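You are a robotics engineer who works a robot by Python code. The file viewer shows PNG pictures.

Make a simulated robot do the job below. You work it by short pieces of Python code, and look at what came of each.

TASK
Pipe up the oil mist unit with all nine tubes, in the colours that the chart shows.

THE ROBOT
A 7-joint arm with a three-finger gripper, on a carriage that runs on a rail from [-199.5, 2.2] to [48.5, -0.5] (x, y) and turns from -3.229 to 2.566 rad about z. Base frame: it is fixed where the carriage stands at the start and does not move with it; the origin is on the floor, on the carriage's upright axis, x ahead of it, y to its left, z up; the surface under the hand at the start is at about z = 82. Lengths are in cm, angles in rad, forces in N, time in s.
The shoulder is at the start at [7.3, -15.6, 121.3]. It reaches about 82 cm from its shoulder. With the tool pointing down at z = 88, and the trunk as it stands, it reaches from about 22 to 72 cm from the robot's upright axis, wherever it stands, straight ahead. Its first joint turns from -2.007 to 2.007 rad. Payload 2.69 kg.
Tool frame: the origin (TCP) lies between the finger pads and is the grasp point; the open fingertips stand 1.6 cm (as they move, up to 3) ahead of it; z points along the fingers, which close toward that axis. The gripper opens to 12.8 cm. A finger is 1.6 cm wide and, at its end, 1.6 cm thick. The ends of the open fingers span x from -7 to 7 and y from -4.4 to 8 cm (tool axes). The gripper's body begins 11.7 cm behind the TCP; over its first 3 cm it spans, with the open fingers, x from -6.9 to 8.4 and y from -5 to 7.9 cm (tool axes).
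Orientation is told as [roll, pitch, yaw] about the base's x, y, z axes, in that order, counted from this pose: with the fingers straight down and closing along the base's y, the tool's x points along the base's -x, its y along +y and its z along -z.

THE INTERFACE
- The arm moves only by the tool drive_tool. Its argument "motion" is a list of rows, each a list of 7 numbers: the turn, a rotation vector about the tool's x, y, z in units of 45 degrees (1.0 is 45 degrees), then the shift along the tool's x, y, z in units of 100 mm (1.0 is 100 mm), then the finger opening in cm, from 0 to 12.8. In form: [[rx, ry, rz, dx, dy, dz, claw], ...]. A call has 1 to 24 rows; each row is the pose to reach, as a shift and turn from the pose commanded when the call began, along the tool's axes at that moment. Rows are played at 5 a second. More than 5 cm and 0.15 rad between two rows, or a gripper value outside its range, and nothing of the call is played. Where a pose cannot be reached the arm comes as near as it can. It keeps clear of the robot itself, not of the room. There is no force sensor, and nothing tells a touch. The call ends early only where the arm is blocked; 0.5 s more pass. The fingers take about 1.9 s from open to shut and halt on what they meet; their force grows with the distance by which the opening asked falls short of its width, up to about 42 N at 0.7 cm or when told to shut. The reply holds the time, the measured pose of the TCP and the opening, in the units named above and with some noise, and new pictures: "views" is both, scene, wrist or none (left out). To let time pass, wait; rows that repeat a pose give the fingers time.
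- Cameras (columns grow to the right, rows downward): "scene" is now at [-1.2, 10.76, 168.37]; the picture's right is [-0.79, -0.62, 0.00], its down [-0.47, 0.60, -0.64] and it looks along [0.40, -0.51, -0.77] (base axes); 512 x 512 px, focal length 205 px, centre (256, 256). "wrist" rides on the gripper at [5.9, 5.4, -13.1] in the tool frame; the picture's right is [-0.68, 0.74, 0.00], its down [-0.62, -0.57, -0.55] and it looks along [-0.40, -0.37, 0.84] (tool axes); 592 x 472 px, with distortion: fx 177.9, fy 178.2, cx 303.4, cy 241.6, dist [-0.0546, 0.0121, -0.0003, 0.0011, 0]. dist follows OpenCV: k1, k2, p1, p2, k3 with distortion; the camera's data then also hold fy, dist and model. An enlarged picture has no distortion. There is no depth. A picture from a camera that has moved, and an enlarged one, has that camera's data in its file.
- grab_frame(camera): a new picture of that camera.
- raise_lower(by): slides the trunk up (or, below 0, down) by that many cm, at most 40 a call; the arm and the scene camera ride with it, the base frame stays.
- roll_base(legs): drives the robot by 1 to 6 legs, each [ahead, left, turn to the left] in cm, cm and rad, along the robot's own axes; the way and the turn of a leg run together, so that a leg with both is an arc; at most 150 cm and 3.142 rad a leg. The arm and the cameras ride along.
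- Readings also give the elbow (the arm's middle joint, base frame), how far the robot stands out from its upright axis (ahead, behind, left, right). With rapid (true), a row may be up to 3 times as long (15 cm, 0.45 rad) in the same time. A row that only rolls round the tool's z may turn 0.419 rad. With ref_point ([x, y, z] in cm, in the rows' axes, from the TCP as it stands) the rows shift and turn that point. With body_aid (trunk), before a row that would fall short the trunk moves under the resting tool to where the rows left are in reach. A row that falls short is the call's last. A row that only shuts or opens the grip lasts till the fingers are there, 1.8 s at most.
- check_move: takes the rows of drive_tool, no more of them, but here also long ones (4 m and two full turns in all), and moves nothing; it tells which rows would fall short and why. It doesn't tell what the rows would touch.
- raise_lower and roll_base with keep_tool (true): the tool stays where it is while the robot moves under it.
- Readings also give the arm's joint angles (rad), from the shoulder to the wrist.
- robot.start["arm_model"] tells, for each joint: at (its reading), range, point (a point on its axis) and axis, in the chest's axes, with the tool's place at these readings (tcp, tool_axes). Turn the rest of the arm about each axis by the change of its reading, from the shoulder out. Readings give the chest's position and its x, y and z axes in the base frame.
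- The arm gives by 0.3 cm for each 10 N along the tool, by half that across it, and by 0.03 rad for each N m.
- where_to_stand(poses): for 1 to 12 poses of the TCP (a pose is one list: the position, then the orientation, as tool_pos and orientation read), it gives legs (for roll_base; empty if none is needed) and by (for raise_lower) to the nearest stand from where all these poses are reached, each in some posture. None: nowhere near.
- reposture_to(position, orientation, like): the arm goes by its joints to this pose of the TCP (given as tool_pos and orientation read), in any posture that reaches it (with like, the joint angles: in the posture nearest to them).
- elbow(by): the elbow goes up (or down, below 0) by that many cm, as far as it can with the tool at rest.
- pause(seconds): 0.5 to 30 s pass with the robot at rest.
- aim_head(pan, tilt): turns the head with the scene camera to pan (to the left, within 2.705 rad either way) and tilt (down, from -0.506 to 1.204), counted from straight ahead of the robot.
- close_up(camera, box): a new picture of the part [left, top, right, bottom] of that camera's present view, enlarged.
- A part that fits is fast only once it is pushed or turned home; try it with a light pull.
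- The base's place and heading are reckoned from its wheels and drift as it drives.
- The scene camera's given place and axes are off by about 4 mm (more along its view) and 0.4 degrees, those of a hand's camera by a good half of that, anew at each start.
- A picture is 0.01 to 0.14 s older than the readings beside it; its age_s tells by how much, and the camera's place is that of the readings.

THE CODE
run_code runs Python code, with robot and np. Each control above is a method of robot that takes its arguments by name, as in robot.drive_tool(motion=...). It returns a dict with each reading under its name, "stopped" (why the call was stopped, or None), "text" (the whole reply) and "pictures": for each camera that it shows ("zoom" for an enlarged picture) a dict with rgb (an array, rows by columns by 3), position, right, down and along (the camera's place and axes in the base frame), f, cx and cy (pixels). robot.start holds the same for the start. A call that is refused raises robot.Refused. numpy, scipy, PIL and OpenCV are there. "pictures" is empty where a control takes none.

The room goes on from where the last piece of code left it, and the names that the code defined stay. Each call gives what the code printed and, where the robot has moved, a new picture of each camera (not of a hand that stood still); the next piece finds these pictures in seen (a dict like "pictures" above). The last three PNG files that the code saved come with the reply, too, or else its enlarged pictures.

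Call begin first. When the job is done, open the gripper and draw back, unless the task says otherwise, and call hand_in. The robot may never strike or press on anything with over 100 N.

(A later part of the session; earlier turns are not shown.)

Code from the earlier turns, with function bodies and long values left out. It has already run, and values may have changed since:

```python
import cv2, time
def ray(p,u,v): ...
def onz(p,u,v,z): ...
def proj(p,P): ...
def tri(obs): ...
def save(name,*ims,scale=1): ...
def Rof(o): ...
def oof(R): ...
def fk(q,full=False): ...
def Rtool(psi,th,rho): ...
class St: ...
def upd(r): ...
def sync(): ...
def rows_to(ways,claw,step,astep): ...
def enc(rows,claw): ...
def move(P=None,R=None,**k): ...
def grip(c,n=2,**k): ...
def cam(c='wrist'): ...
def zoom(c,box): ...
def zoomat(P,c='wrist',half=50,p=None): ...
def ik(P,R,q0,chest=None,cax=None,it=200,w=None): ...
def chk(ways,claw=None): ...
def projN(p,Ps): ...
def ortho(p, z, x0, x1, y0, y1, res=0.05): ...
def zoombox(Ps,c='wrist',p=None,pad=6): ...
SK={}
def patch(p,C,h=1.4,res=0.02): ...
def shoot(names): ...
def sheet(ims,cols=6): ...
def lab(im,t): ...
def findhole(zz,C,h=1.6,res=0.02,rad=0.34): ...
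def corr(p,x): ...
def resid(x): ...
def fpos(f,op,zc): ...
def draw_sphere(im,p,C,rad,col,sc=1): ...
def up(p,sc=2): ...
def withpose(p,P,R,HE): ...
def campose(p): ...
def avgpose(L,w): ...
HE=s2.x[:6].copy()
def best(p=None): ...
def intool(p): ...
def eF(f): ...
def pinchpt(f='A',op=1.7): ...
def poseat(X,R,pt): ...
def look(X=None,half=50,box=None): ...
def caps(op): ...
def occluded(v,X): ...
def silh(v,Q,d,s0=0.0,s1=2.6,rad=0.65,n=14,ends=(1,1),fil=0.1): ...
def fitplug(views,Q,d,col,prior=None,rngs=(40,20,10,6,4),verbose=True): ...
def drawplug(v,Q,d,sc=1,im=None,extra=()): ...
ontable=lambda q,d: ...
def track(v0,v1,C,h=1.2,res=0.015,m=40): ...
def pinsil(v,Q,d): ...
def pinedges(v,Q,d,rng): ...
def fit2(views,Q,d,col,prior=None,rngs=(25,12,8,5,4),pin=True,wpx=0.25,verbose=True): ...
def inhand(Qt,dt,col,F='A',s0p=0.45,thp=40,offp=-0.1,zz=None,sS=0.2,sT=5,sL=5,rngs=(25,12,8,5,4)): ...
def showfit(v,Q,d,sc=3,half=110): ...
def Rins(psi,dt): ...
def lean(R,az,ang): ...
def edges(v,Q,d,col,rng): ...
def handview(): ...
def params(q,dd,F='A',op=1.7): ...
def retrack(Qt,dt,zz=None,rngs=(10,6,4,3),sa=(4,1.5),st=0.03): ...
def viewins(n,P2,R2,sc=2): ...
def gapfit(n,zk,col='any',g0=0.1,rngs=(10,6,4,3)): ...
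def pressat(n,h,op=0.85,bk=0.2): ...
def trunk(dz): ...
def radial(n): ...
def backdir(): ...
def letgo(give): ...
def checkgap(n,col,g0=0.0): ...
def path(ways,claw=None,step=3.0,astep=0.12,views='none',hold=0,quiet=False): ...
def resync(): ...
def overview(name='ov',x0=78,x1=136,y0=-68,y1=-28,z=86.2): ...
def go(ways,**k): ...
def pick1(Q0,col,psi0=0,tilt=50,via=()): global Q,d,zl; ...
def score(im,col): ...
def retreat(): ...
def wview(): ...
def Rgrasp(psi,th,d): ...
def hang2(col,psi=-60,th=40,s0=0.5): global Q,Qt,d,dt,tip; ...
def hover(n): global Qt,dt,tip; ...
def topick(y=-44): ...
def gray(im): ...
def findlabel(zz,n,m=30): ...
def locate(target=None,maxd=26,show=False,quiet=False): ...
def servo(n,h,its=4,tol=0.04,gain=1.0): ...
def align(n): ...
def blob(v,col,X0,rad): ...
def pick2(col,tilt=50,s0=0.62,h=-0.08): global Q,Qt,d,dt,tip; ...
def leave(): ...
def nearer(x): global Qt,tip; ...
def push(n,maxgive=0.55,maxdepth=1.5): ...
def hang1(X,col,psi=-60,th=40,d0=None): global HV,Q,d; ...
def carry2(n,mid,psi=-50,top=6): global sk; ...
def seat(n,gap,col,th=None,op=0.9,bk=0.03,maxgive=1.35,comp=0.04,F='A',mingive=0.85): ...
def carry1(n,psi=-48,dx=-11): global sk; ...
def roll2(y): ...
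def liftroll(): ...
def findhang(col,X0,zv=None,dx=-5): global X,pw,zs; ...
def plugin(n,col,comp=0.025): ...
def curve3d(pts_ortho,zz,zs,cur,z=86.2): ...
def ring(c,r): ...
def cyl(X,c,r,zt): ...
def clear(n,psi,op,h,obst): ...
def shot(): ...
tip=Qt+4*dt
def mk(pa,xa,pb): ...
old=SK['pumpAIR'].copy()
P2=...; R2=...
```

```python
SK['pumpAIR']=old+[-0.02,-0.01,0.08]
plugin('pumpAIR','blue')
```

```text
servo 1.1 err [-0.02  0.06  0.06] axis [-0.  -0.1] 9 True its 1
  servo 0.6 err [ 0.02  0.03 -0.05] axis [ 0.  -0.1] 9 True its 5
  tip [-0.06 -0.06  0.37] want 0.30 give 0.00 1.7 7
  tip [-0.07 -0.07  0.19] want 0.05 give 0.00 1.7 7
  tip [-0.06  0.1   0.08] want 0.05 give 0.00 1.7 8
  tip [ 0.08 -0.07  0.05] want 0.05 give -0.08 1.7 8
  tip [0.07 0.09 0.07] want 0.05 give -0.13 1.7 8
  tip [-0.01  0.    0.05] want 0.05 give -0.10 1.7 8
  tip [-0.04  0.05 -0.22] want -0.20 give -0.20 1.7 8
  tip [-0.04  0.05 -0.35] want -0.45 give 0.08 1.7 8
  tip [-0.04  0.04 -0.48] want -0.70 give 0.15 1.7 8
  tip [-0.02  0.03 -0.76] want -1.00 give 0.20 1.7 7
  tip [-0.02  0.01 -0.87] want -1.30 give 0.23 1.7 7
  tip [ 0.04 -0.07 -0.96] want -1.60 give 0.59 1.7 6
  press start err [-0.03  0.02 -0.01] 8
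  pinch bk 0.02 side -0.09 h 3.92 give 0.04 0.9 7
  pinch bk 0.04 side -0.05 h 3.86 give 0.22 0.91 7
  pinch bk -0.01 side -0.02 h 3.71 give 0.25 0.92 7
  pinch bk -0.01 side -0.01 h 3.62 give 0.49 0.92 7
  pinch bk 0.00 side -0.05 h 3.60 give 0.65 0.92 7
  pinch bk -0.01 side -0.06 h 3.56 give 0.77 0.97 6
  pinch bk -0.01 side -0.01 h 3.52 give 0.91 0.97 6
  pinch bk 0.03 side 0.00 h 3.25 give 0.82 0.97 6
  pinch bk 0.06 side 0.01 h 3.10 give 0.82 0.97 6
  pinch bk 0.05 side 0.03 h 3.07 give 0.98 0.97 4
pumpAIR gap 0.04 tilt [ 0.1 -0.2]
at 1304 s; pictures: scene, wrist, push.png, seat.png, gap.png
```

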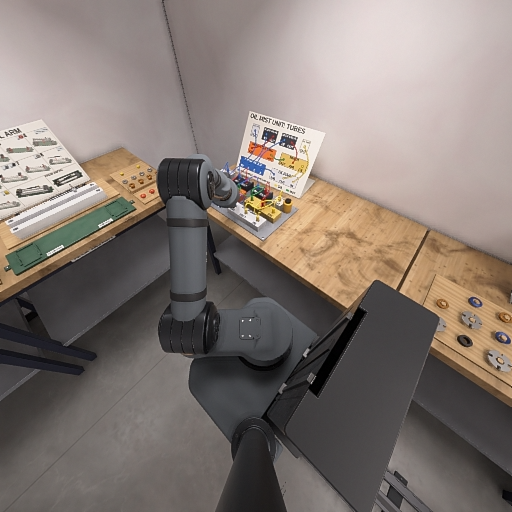

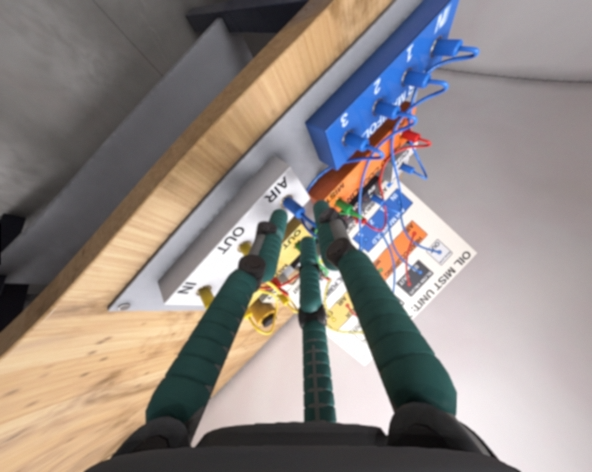

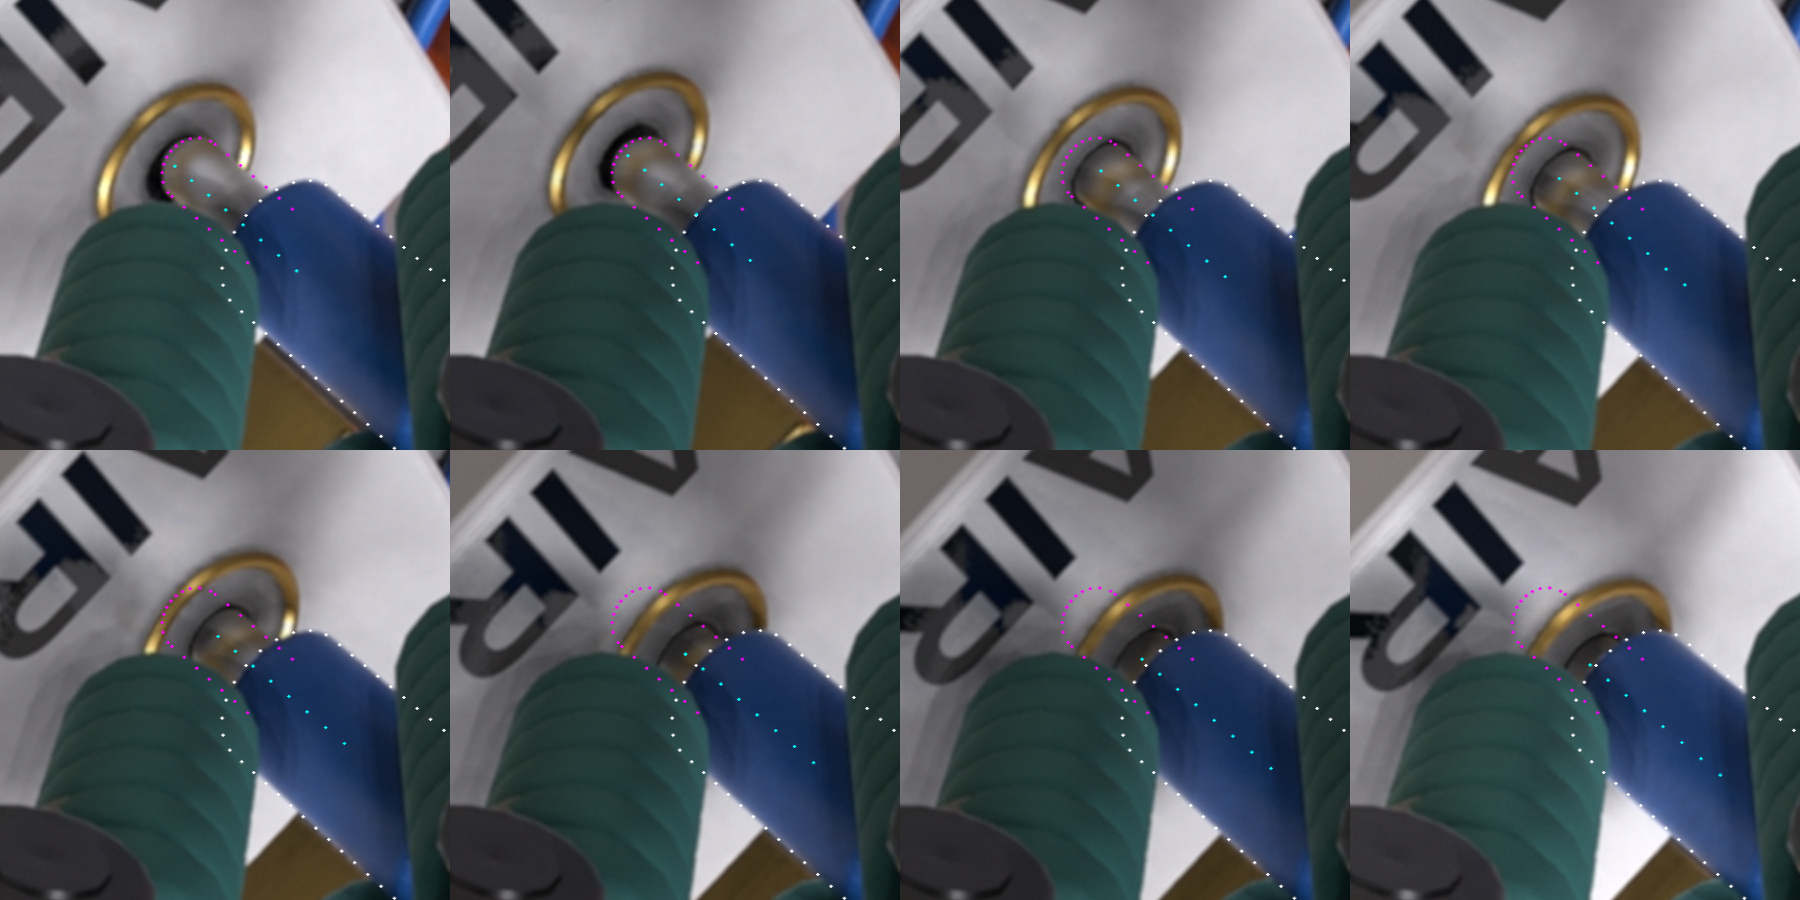

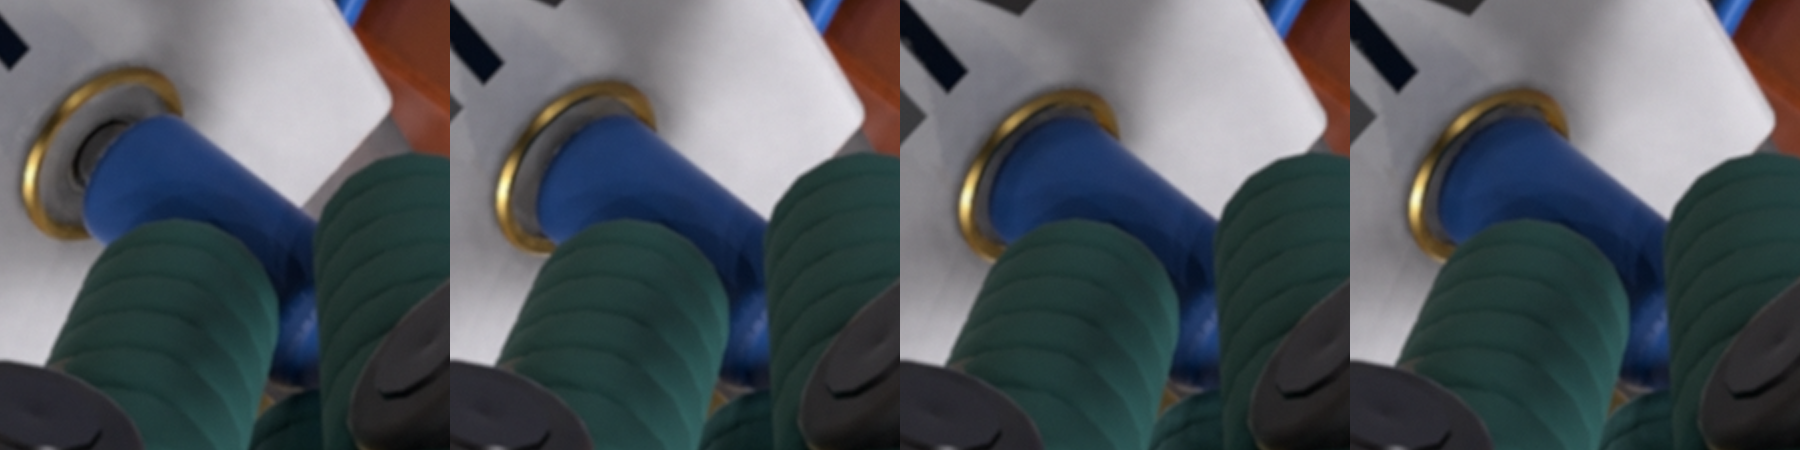

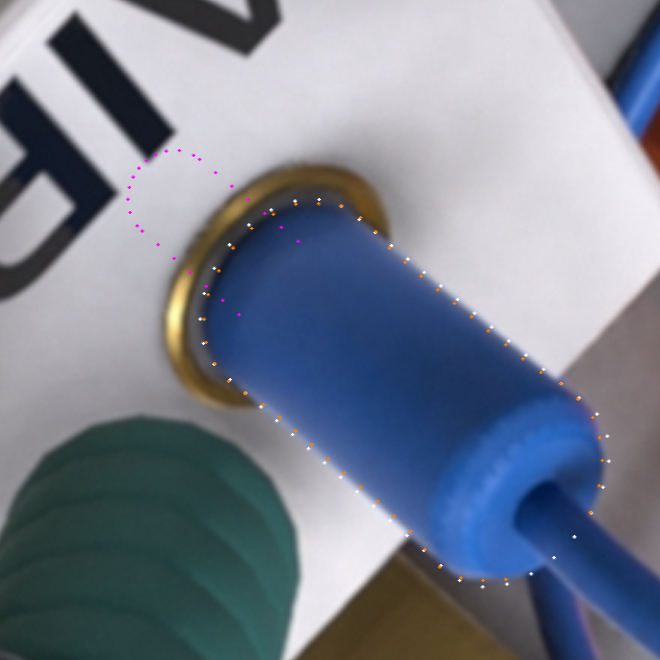

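```python
retreat()
go([([98,-24,99],Rtool(-55,42,150)),([102,-14,92],Rtool(-70,60,150))],claw=3.0,hold=3)
zc=zoomat([103,-72,99],c='scene',half=50);zu=zoomat([106,-47,88],c='scene',half=58)
save('a',up(zc,1.8),up(zu,1.8))
ims=[]
for n in SK:
    z_=zoomat(SK[n]+[0,0,1],c='scene',half=21);u=proj(z_,SK[n]+[0,0,1])+[-10,-6]
    x0,y0=int(u[0]),int(u[1]);ims.append(lab(cv2.resize(z_['rgb'][y0-60:y0+60,x0-60:x0+60],(300,300),interpolation=cv2.INTER_CUBIC),n))
save('b',sheet(ims,6))
```

```text
at [101.6  -13.68  91.69] err [-0.4   0.32 -0.31] aerr 0.006 op 2.99 q [-1.7   1.83  0.88  1.6  -1.86  1.02  2.6 ] t 1308.5
at 1309 s; pictures: scene, wrist, a.png, b.png
```

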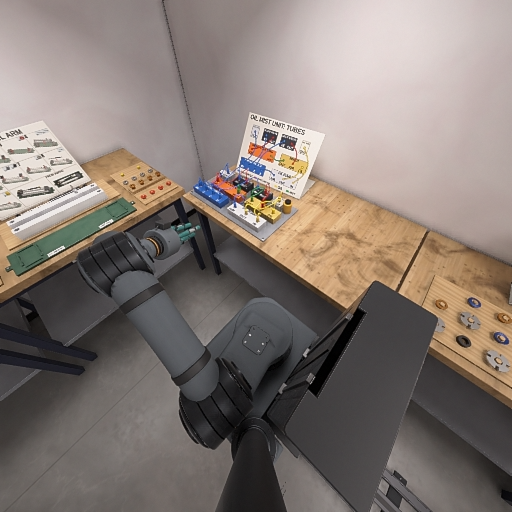

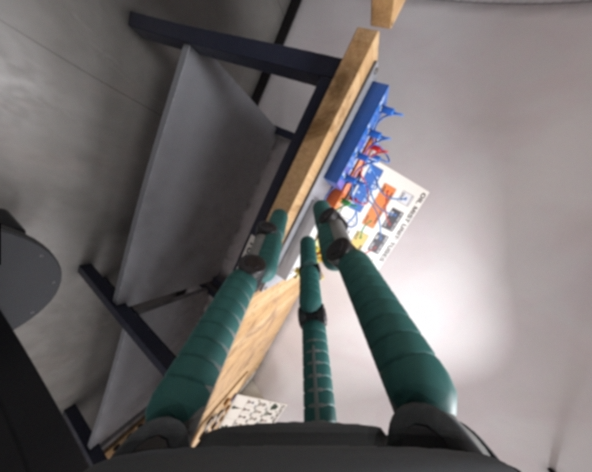

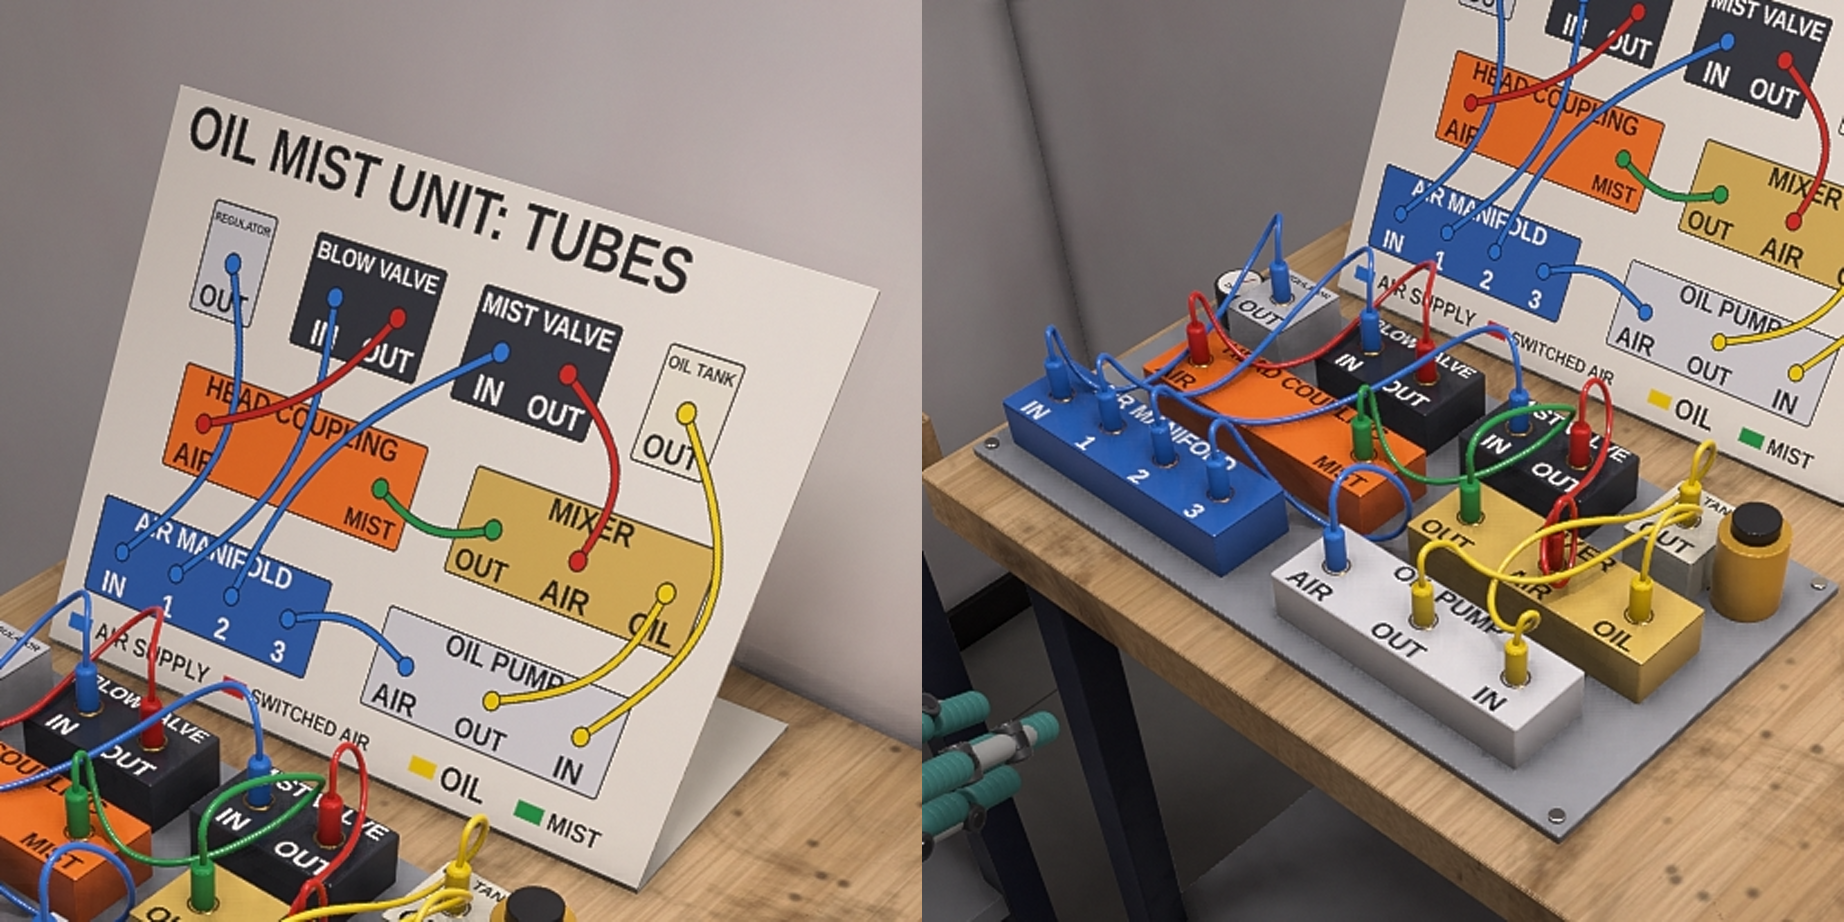

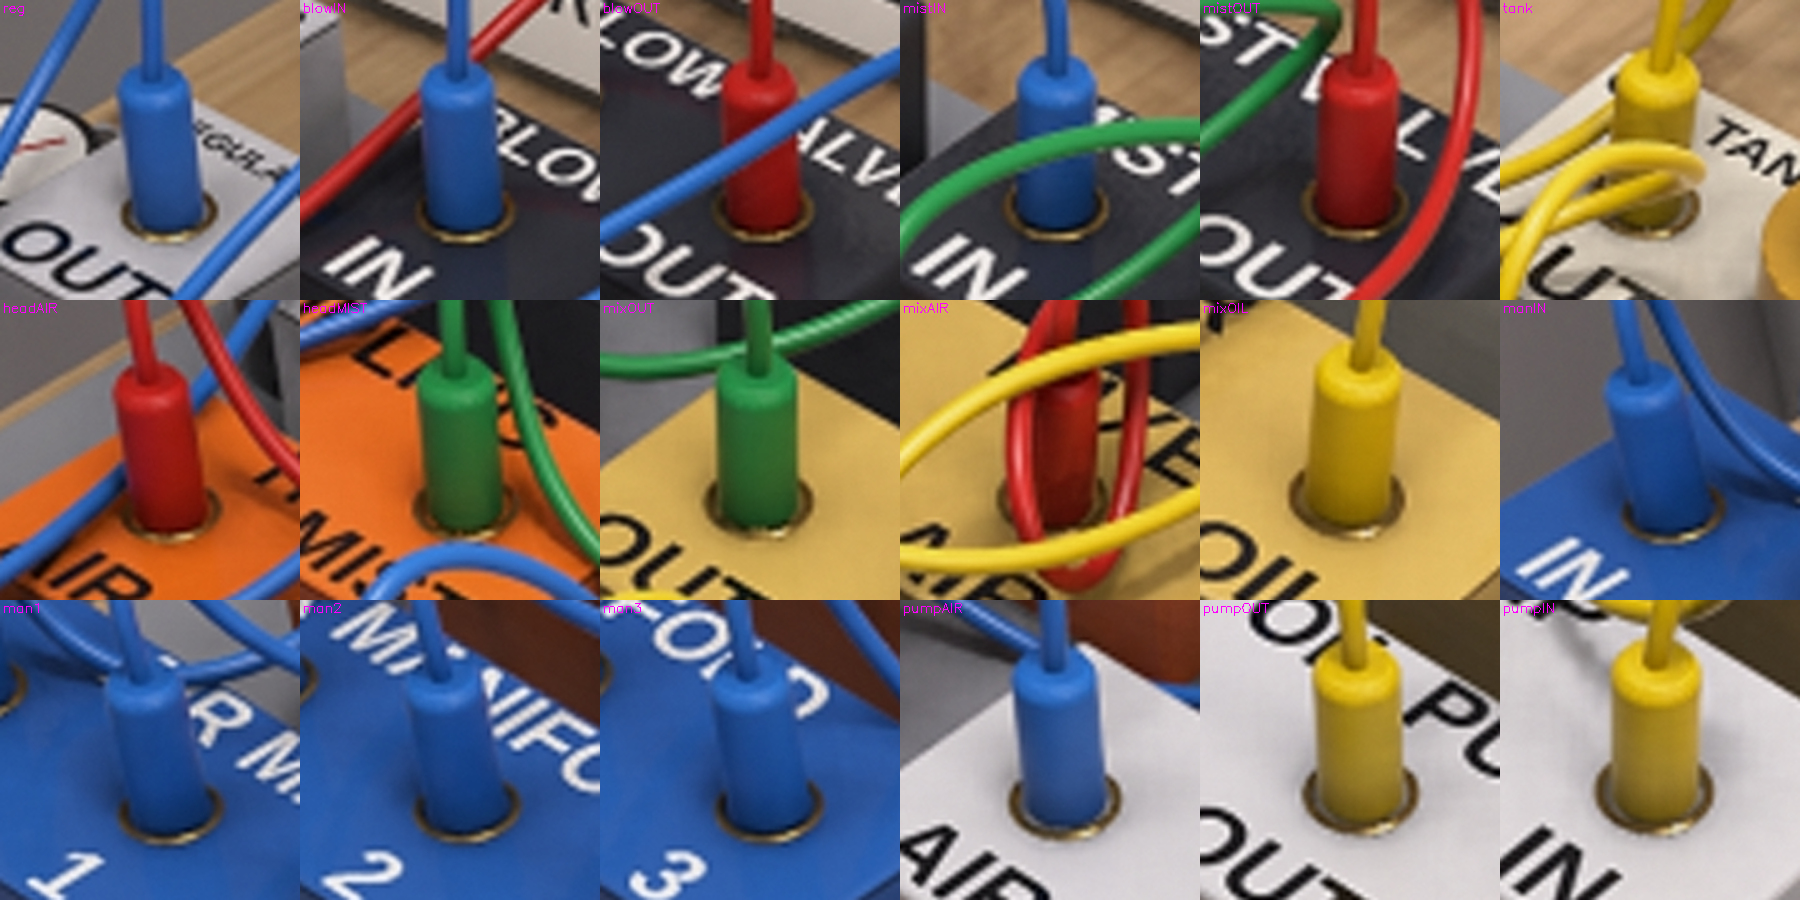

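```python
zc2=zoomat([115,-70,93],c='scene',half=22);save('a',up(zc2,2))
go([([98,-22,101],Rtool(-60,50,150)),([92,-37,99],Rtool(-75,50,150))],claw=5,hold=4)
P2,R2,ob=locate(None);pw=withpose(cam(),P2,R2,HE);ims=[]
for n in ['mixAIR','mixOUT','mixOIL','pumpOUT','pumpIN','pumpAIR']:
    zk=withpose(zoomat(SK[n]+[0,0,1],p=pw),P2,R2,HE);u=proj(zk,SK[n]+[0,0,1]);x0,y0=int(u[0]),int(u[1])
    ims.append(lab(cv2.resize(cv2.getRectSubPix(zk['rgb'],(200,200),(x0,y0)),(500,500),interpolation=cv2.INTER_CUBIC),n))
save('b',sheet(ims,3))
```

```text
at [ 91.9  -36.69  99.1 ] err [-0.1   0.31  0.1 ] aerr 0.006 op 4.99 q [-1.15  1.99  0.57  1.66 -1.45  0.41  2.05] t 1311.6
locate ['LpumpIN', 'LpumpOUT', 'LpumpAIR', 'LmixOUT', 'LheadMIST'] dP vs cmd [-0.17  0.4  -0.04] rot [-0.0024  0.0017 -0.0039] res [0.2 0.7 0.2 0.4 0.3]
at 1312 s; pictures: scene, wrist, a.png, b.png
```

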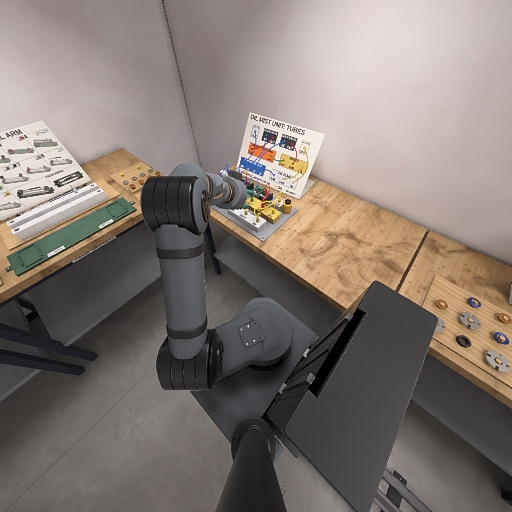

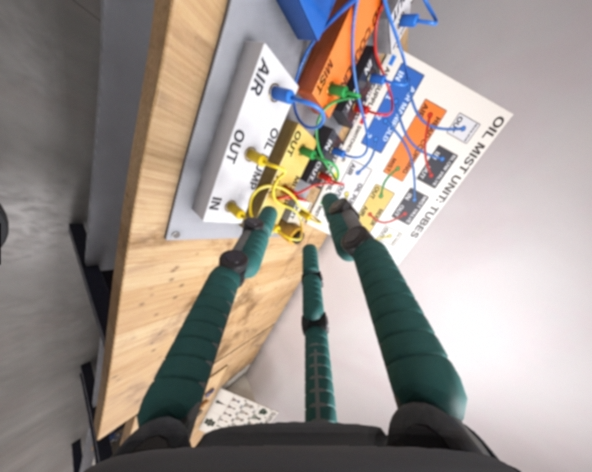

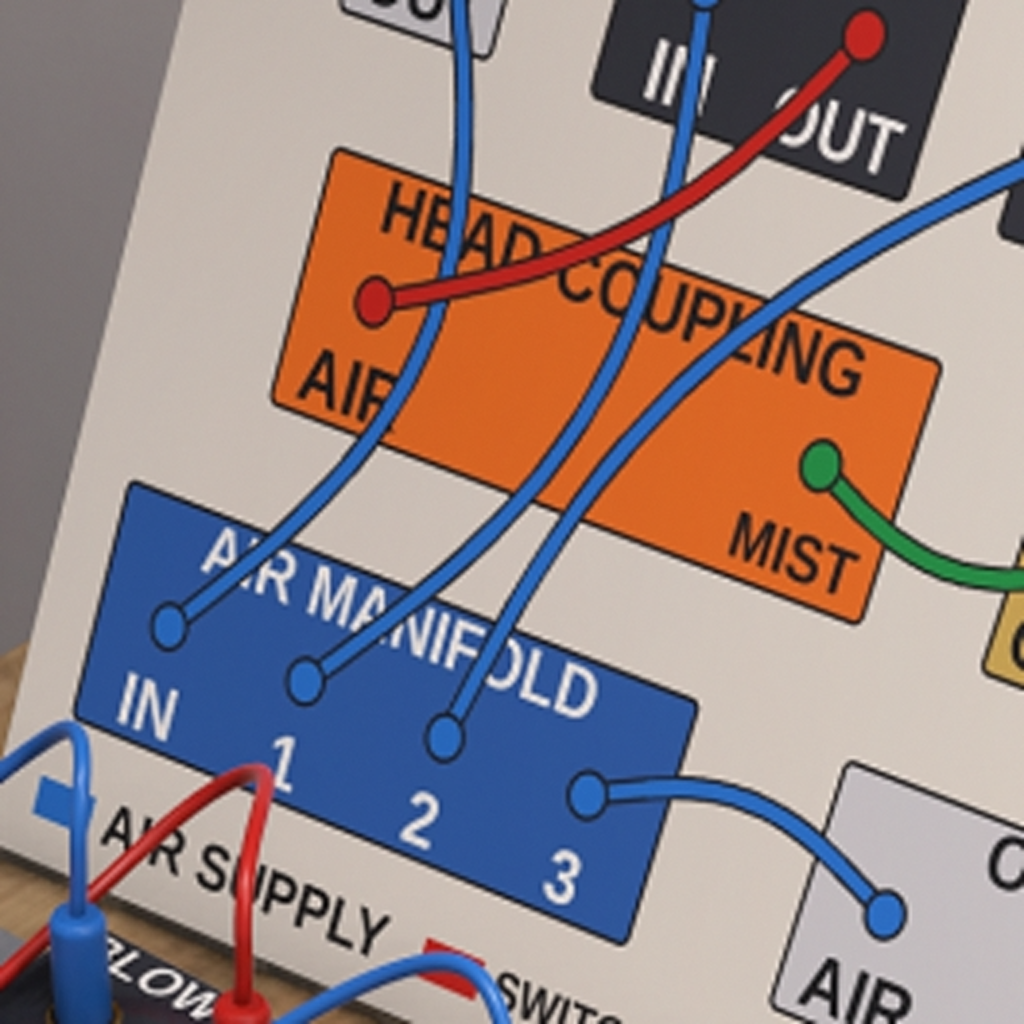

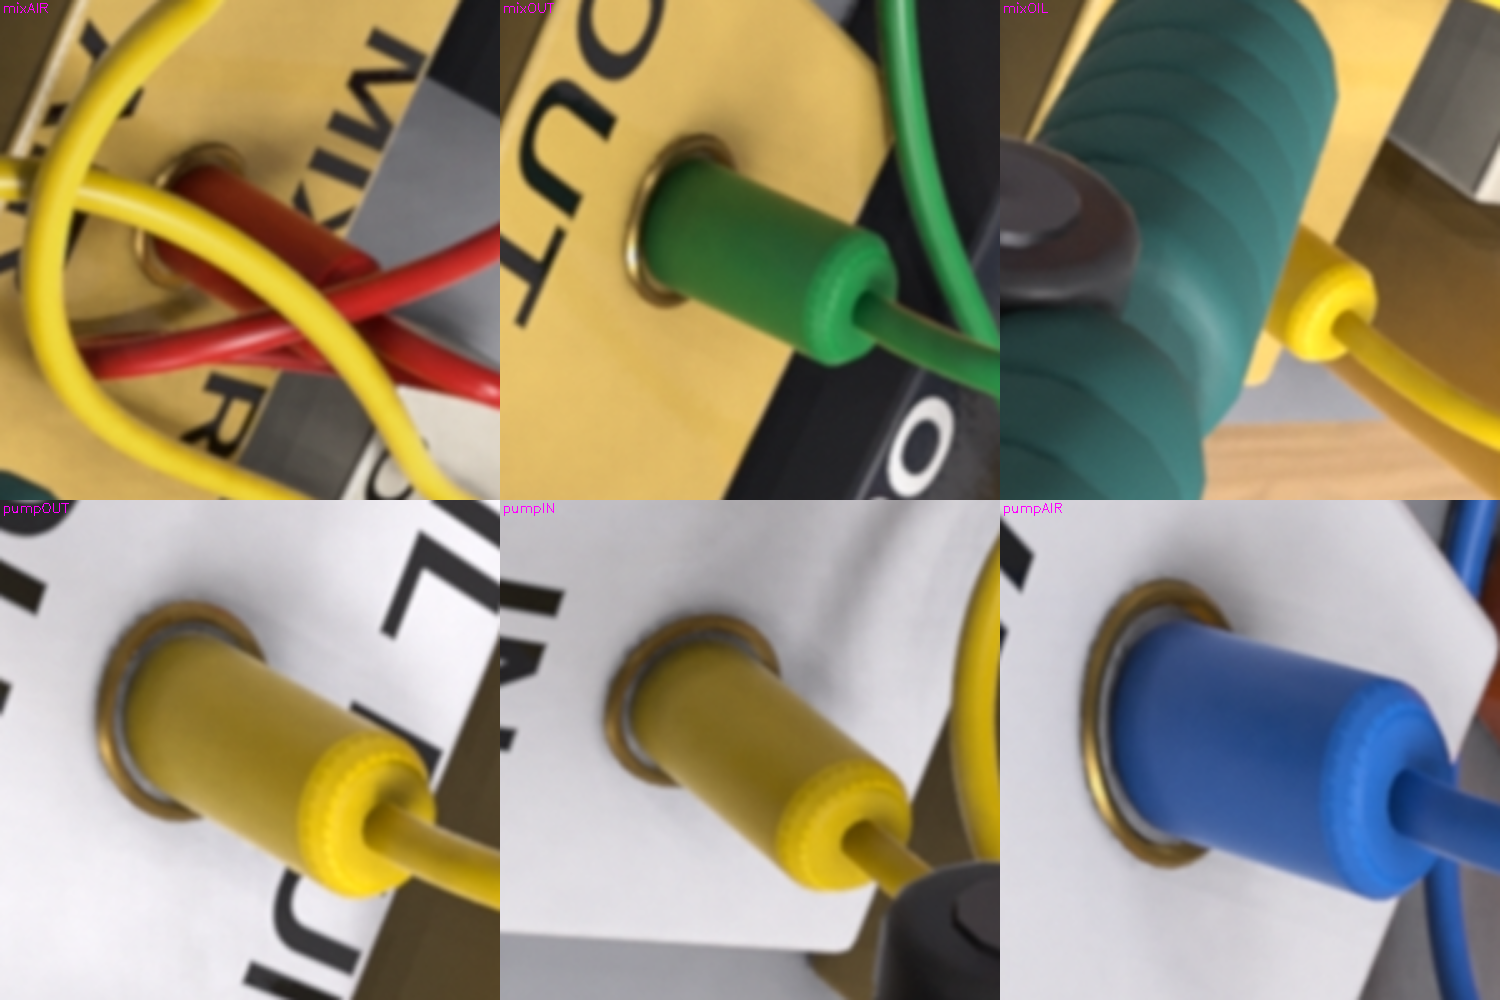

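```python
go([([98,-22,101],Rtool(-60,50,150)),([96,-22,88],Rtool(-60,50,150))],claw=10,hold=4)
pw=wview();print(pw['position']);ims=[]
for n in SK:
    zk=zoomat(SK[n]+[0,0,1],p=pw,half=43);u=proj(zk,SK[n]+[0,0,1]);u2=proj(zk,SK[n]+[0,0,3]);L=np.linalg.norm(u2-u)
    ang=np.degrees(np.arctan2(u2[1]-u[1],u2[0]-u[0]))+90
    M=cv2.getRotationMatrix2D((float(u[0]),float(u[1])),ang,130/L);M[:,2]+=np.array([150,150])-u
    ims.append(lab(cv2.warpAffine(zk['rgb'],M,(300,300),flags=cv2.INTER_CUBIC),n))
save('b',sheet(ims,6))
```

```text
at [ 95.59 -21.89  87.8 ] err [-0.41  0.11 -0.2 ] aerr 0.006 op 9.94 q [-1.75  2.23  0.81  1.81 -2.25  0.57  2.92] t 1314.7
[96.84562154 -8.51924461 94.11309822]
at 1315 s; pictures: scene, wrist, b.png
```

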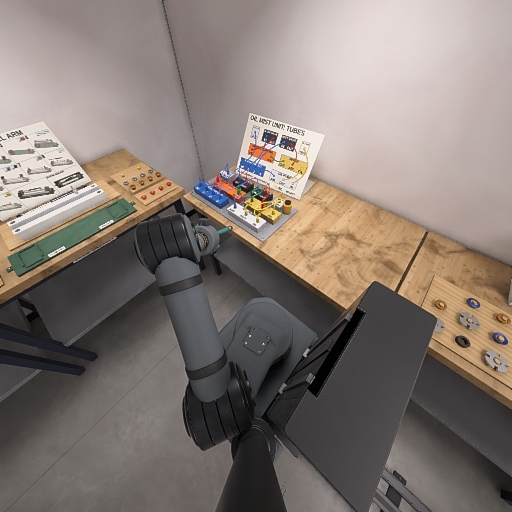

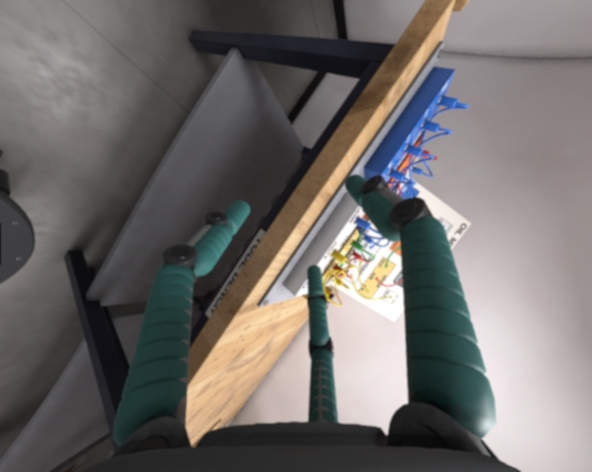

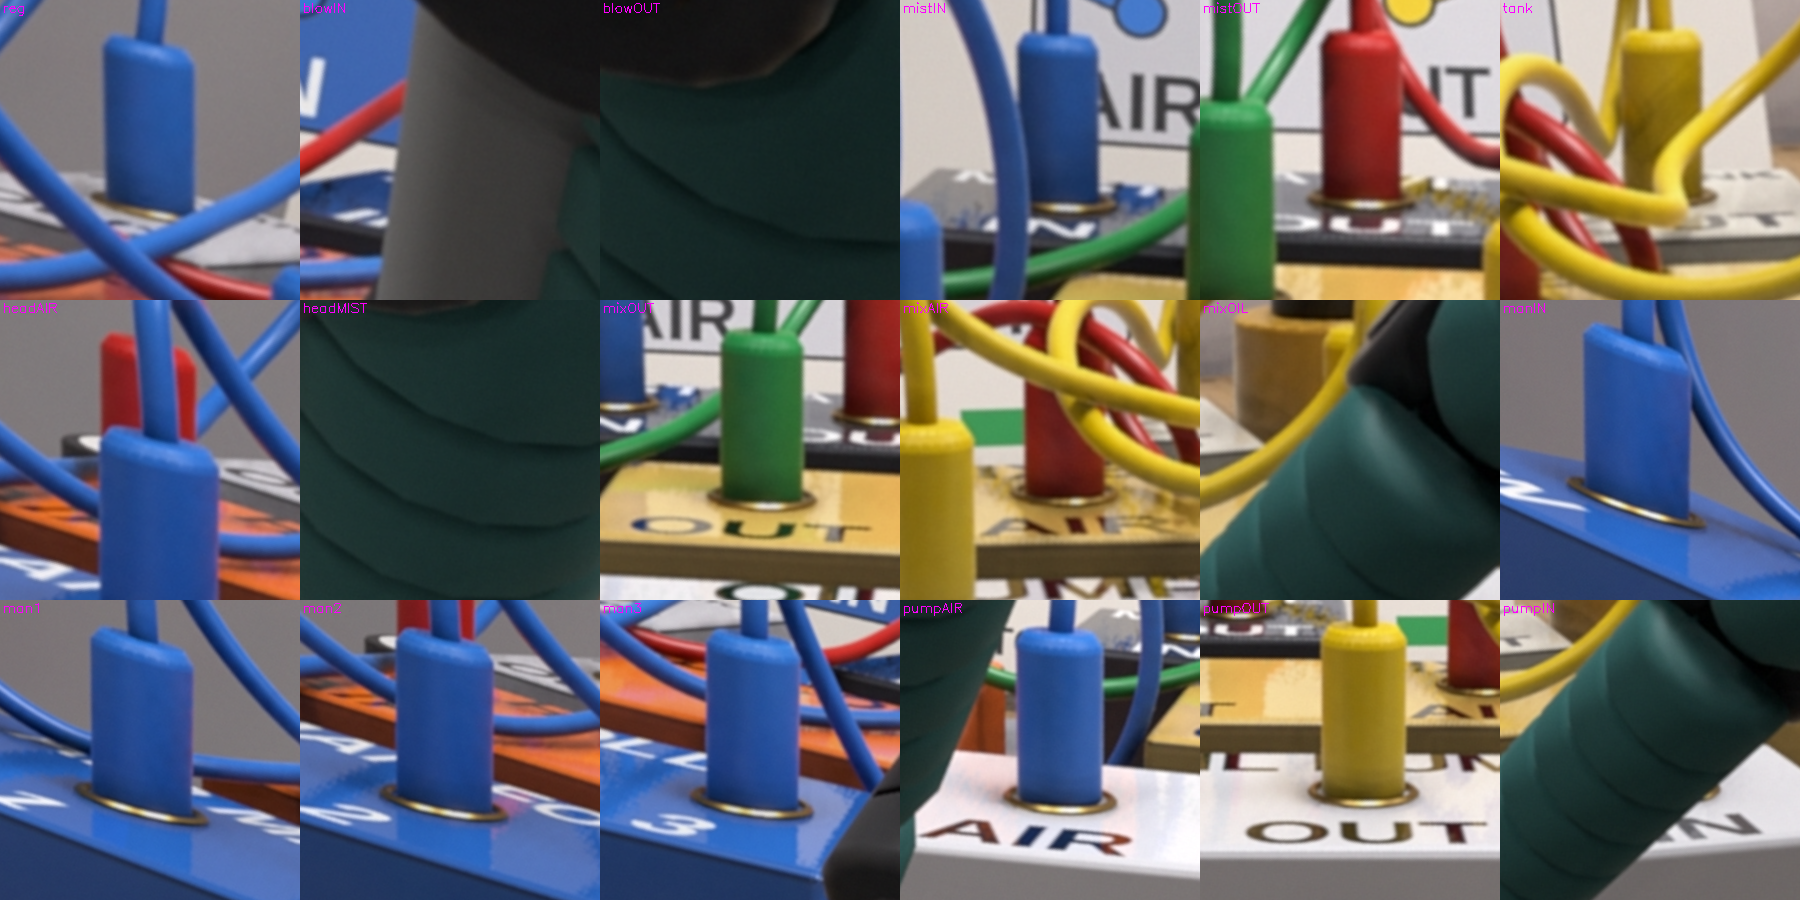

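```python
def side(names):
    pw=wview();out=[]
    for n in names:
        zk=zoomat(SK[n]+[0,0,1],p=pw,half=43);u=proj(zk,SK[n]+[0,0,1]);u2=proj(zk,SK[n]+[0,0,3]);L=np.linalg.norm(u2-u)
        ang=np.degrees(np.arctan2(u2[1]-u[1],u2[0]-u[0]))+90
        M=cv2.getRotationMatrix2D((float(u[0]),float(u[1])),ang,130/L);M[:,2]+=np.array([150,150])-u
        out.append(lab(cv2.warpAffine(zk['rgb'],M,(300,300),flags=cv2.INTER_CUBIC),n))
    return out
N=['blowIN','blowOUT','headMIST','headAIR','mixOIL','pumpIN']
go([([96,-22,96],Rtool(-55,48,120)),([94,-27,100],Rtool(-50,45,90))],claw=10,hold=4);i1=side(N)
go([([104,-24,96],Rtool(-55,45,130))],claw=10,hold=4);i2=side(N)
save('b',sheet(i1+i2,6))
go([([102,-14,104],Rtool(-45,35,120)),([100,-6,106],Rtool(-30,30,110))],claw=10,hold=3)
robot.pause(seconds=3)
zu=zoomat([106,-50,90],c='scene',half=70);save('a',up(zu,2))
```

```text
at [ 93.95 -26.74  99.83] err [-0.05  0.26 -0.17] aerr 0.008 op 9.94 q [-0.87  1.79  0.21  2.15 -1.31 -0.04  2.86] t 1317.3
at [104.09 -23.93  95.82] err [ 0.09  0.07 -0.18] aerr 0.004 op 9.94 q [-1.08  1.66  0.55  1.78 -1.43  0.31  2.4 ] t 1319.4
at [100.11  -5.55 105.53] err [ 0.11  0.45 -0.47] aerr 0.006 op 9.94 q [-0.67  1.   -0.13  2.09 -0.36  0.79  1.3 ] t 1321.9
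at 1325 s; pictures: scene, wrist, b.png, a.png
```

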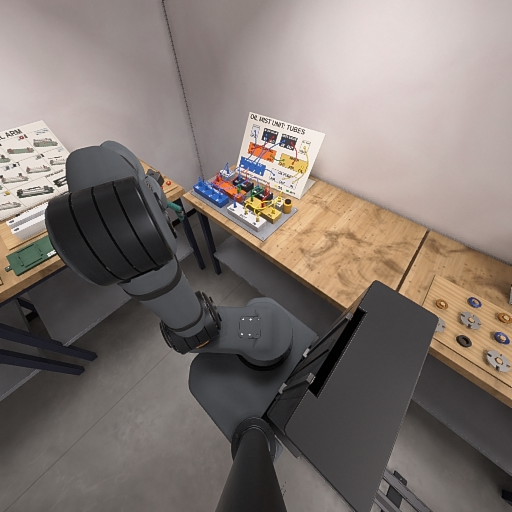

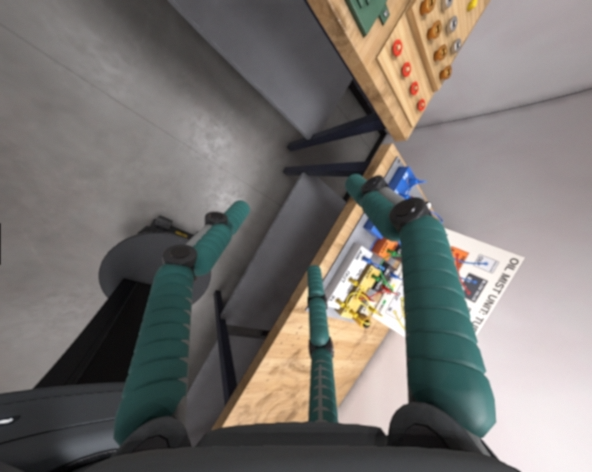

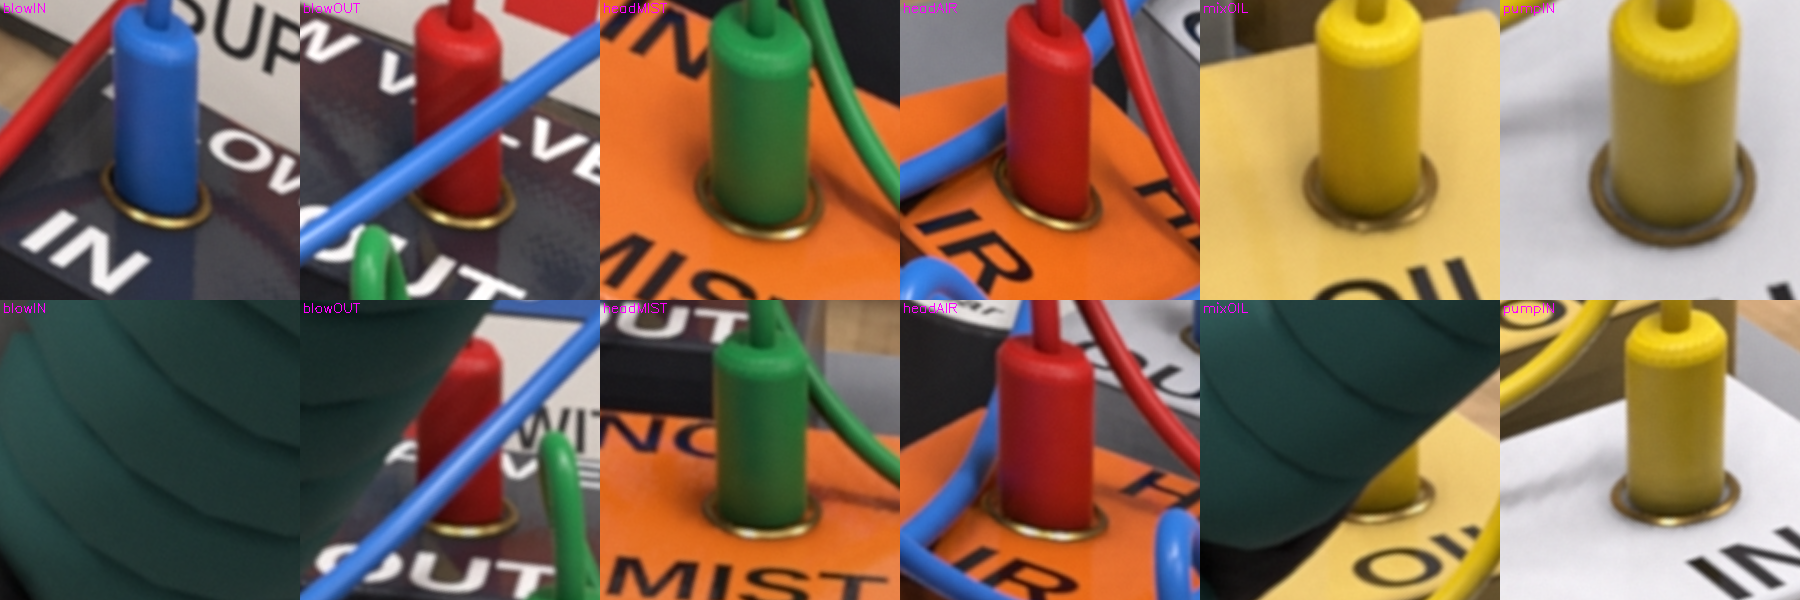

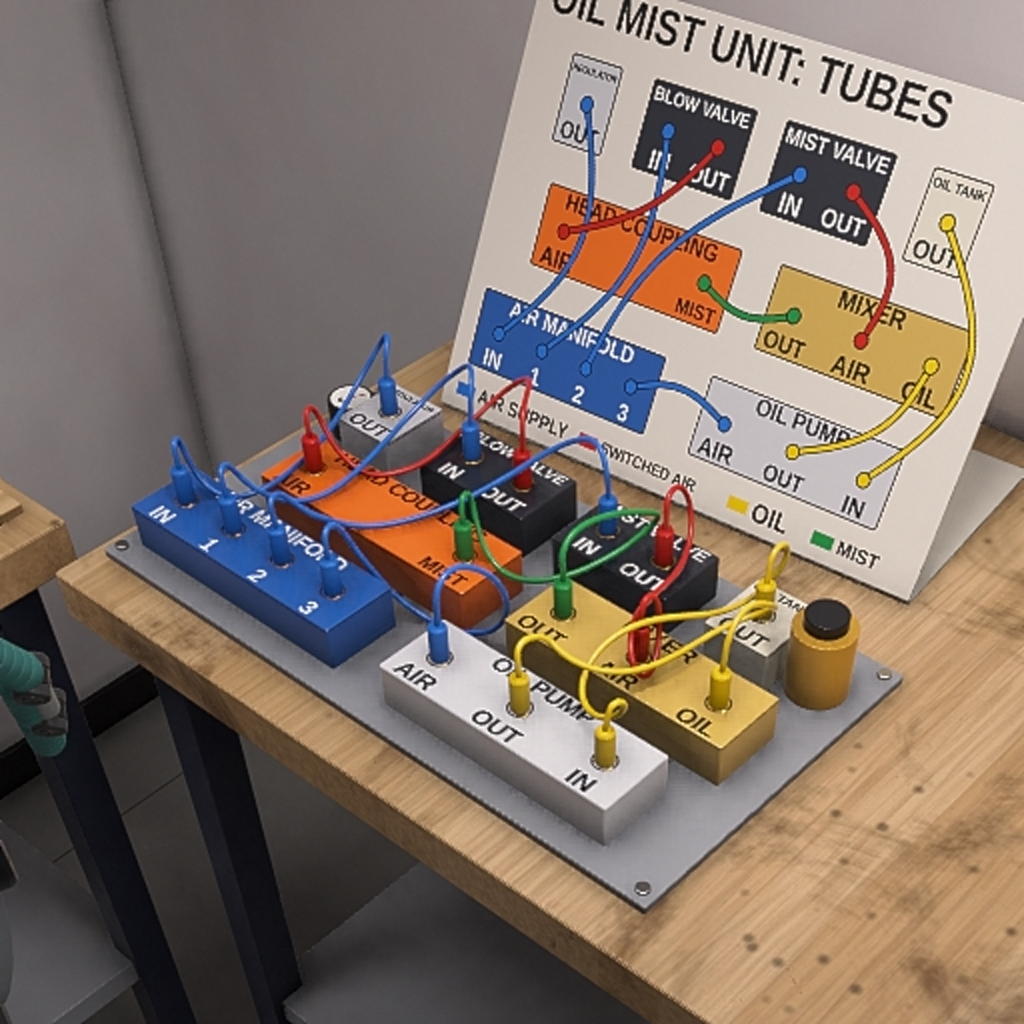

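Request:
hand_in()

```text
Handed in.
```

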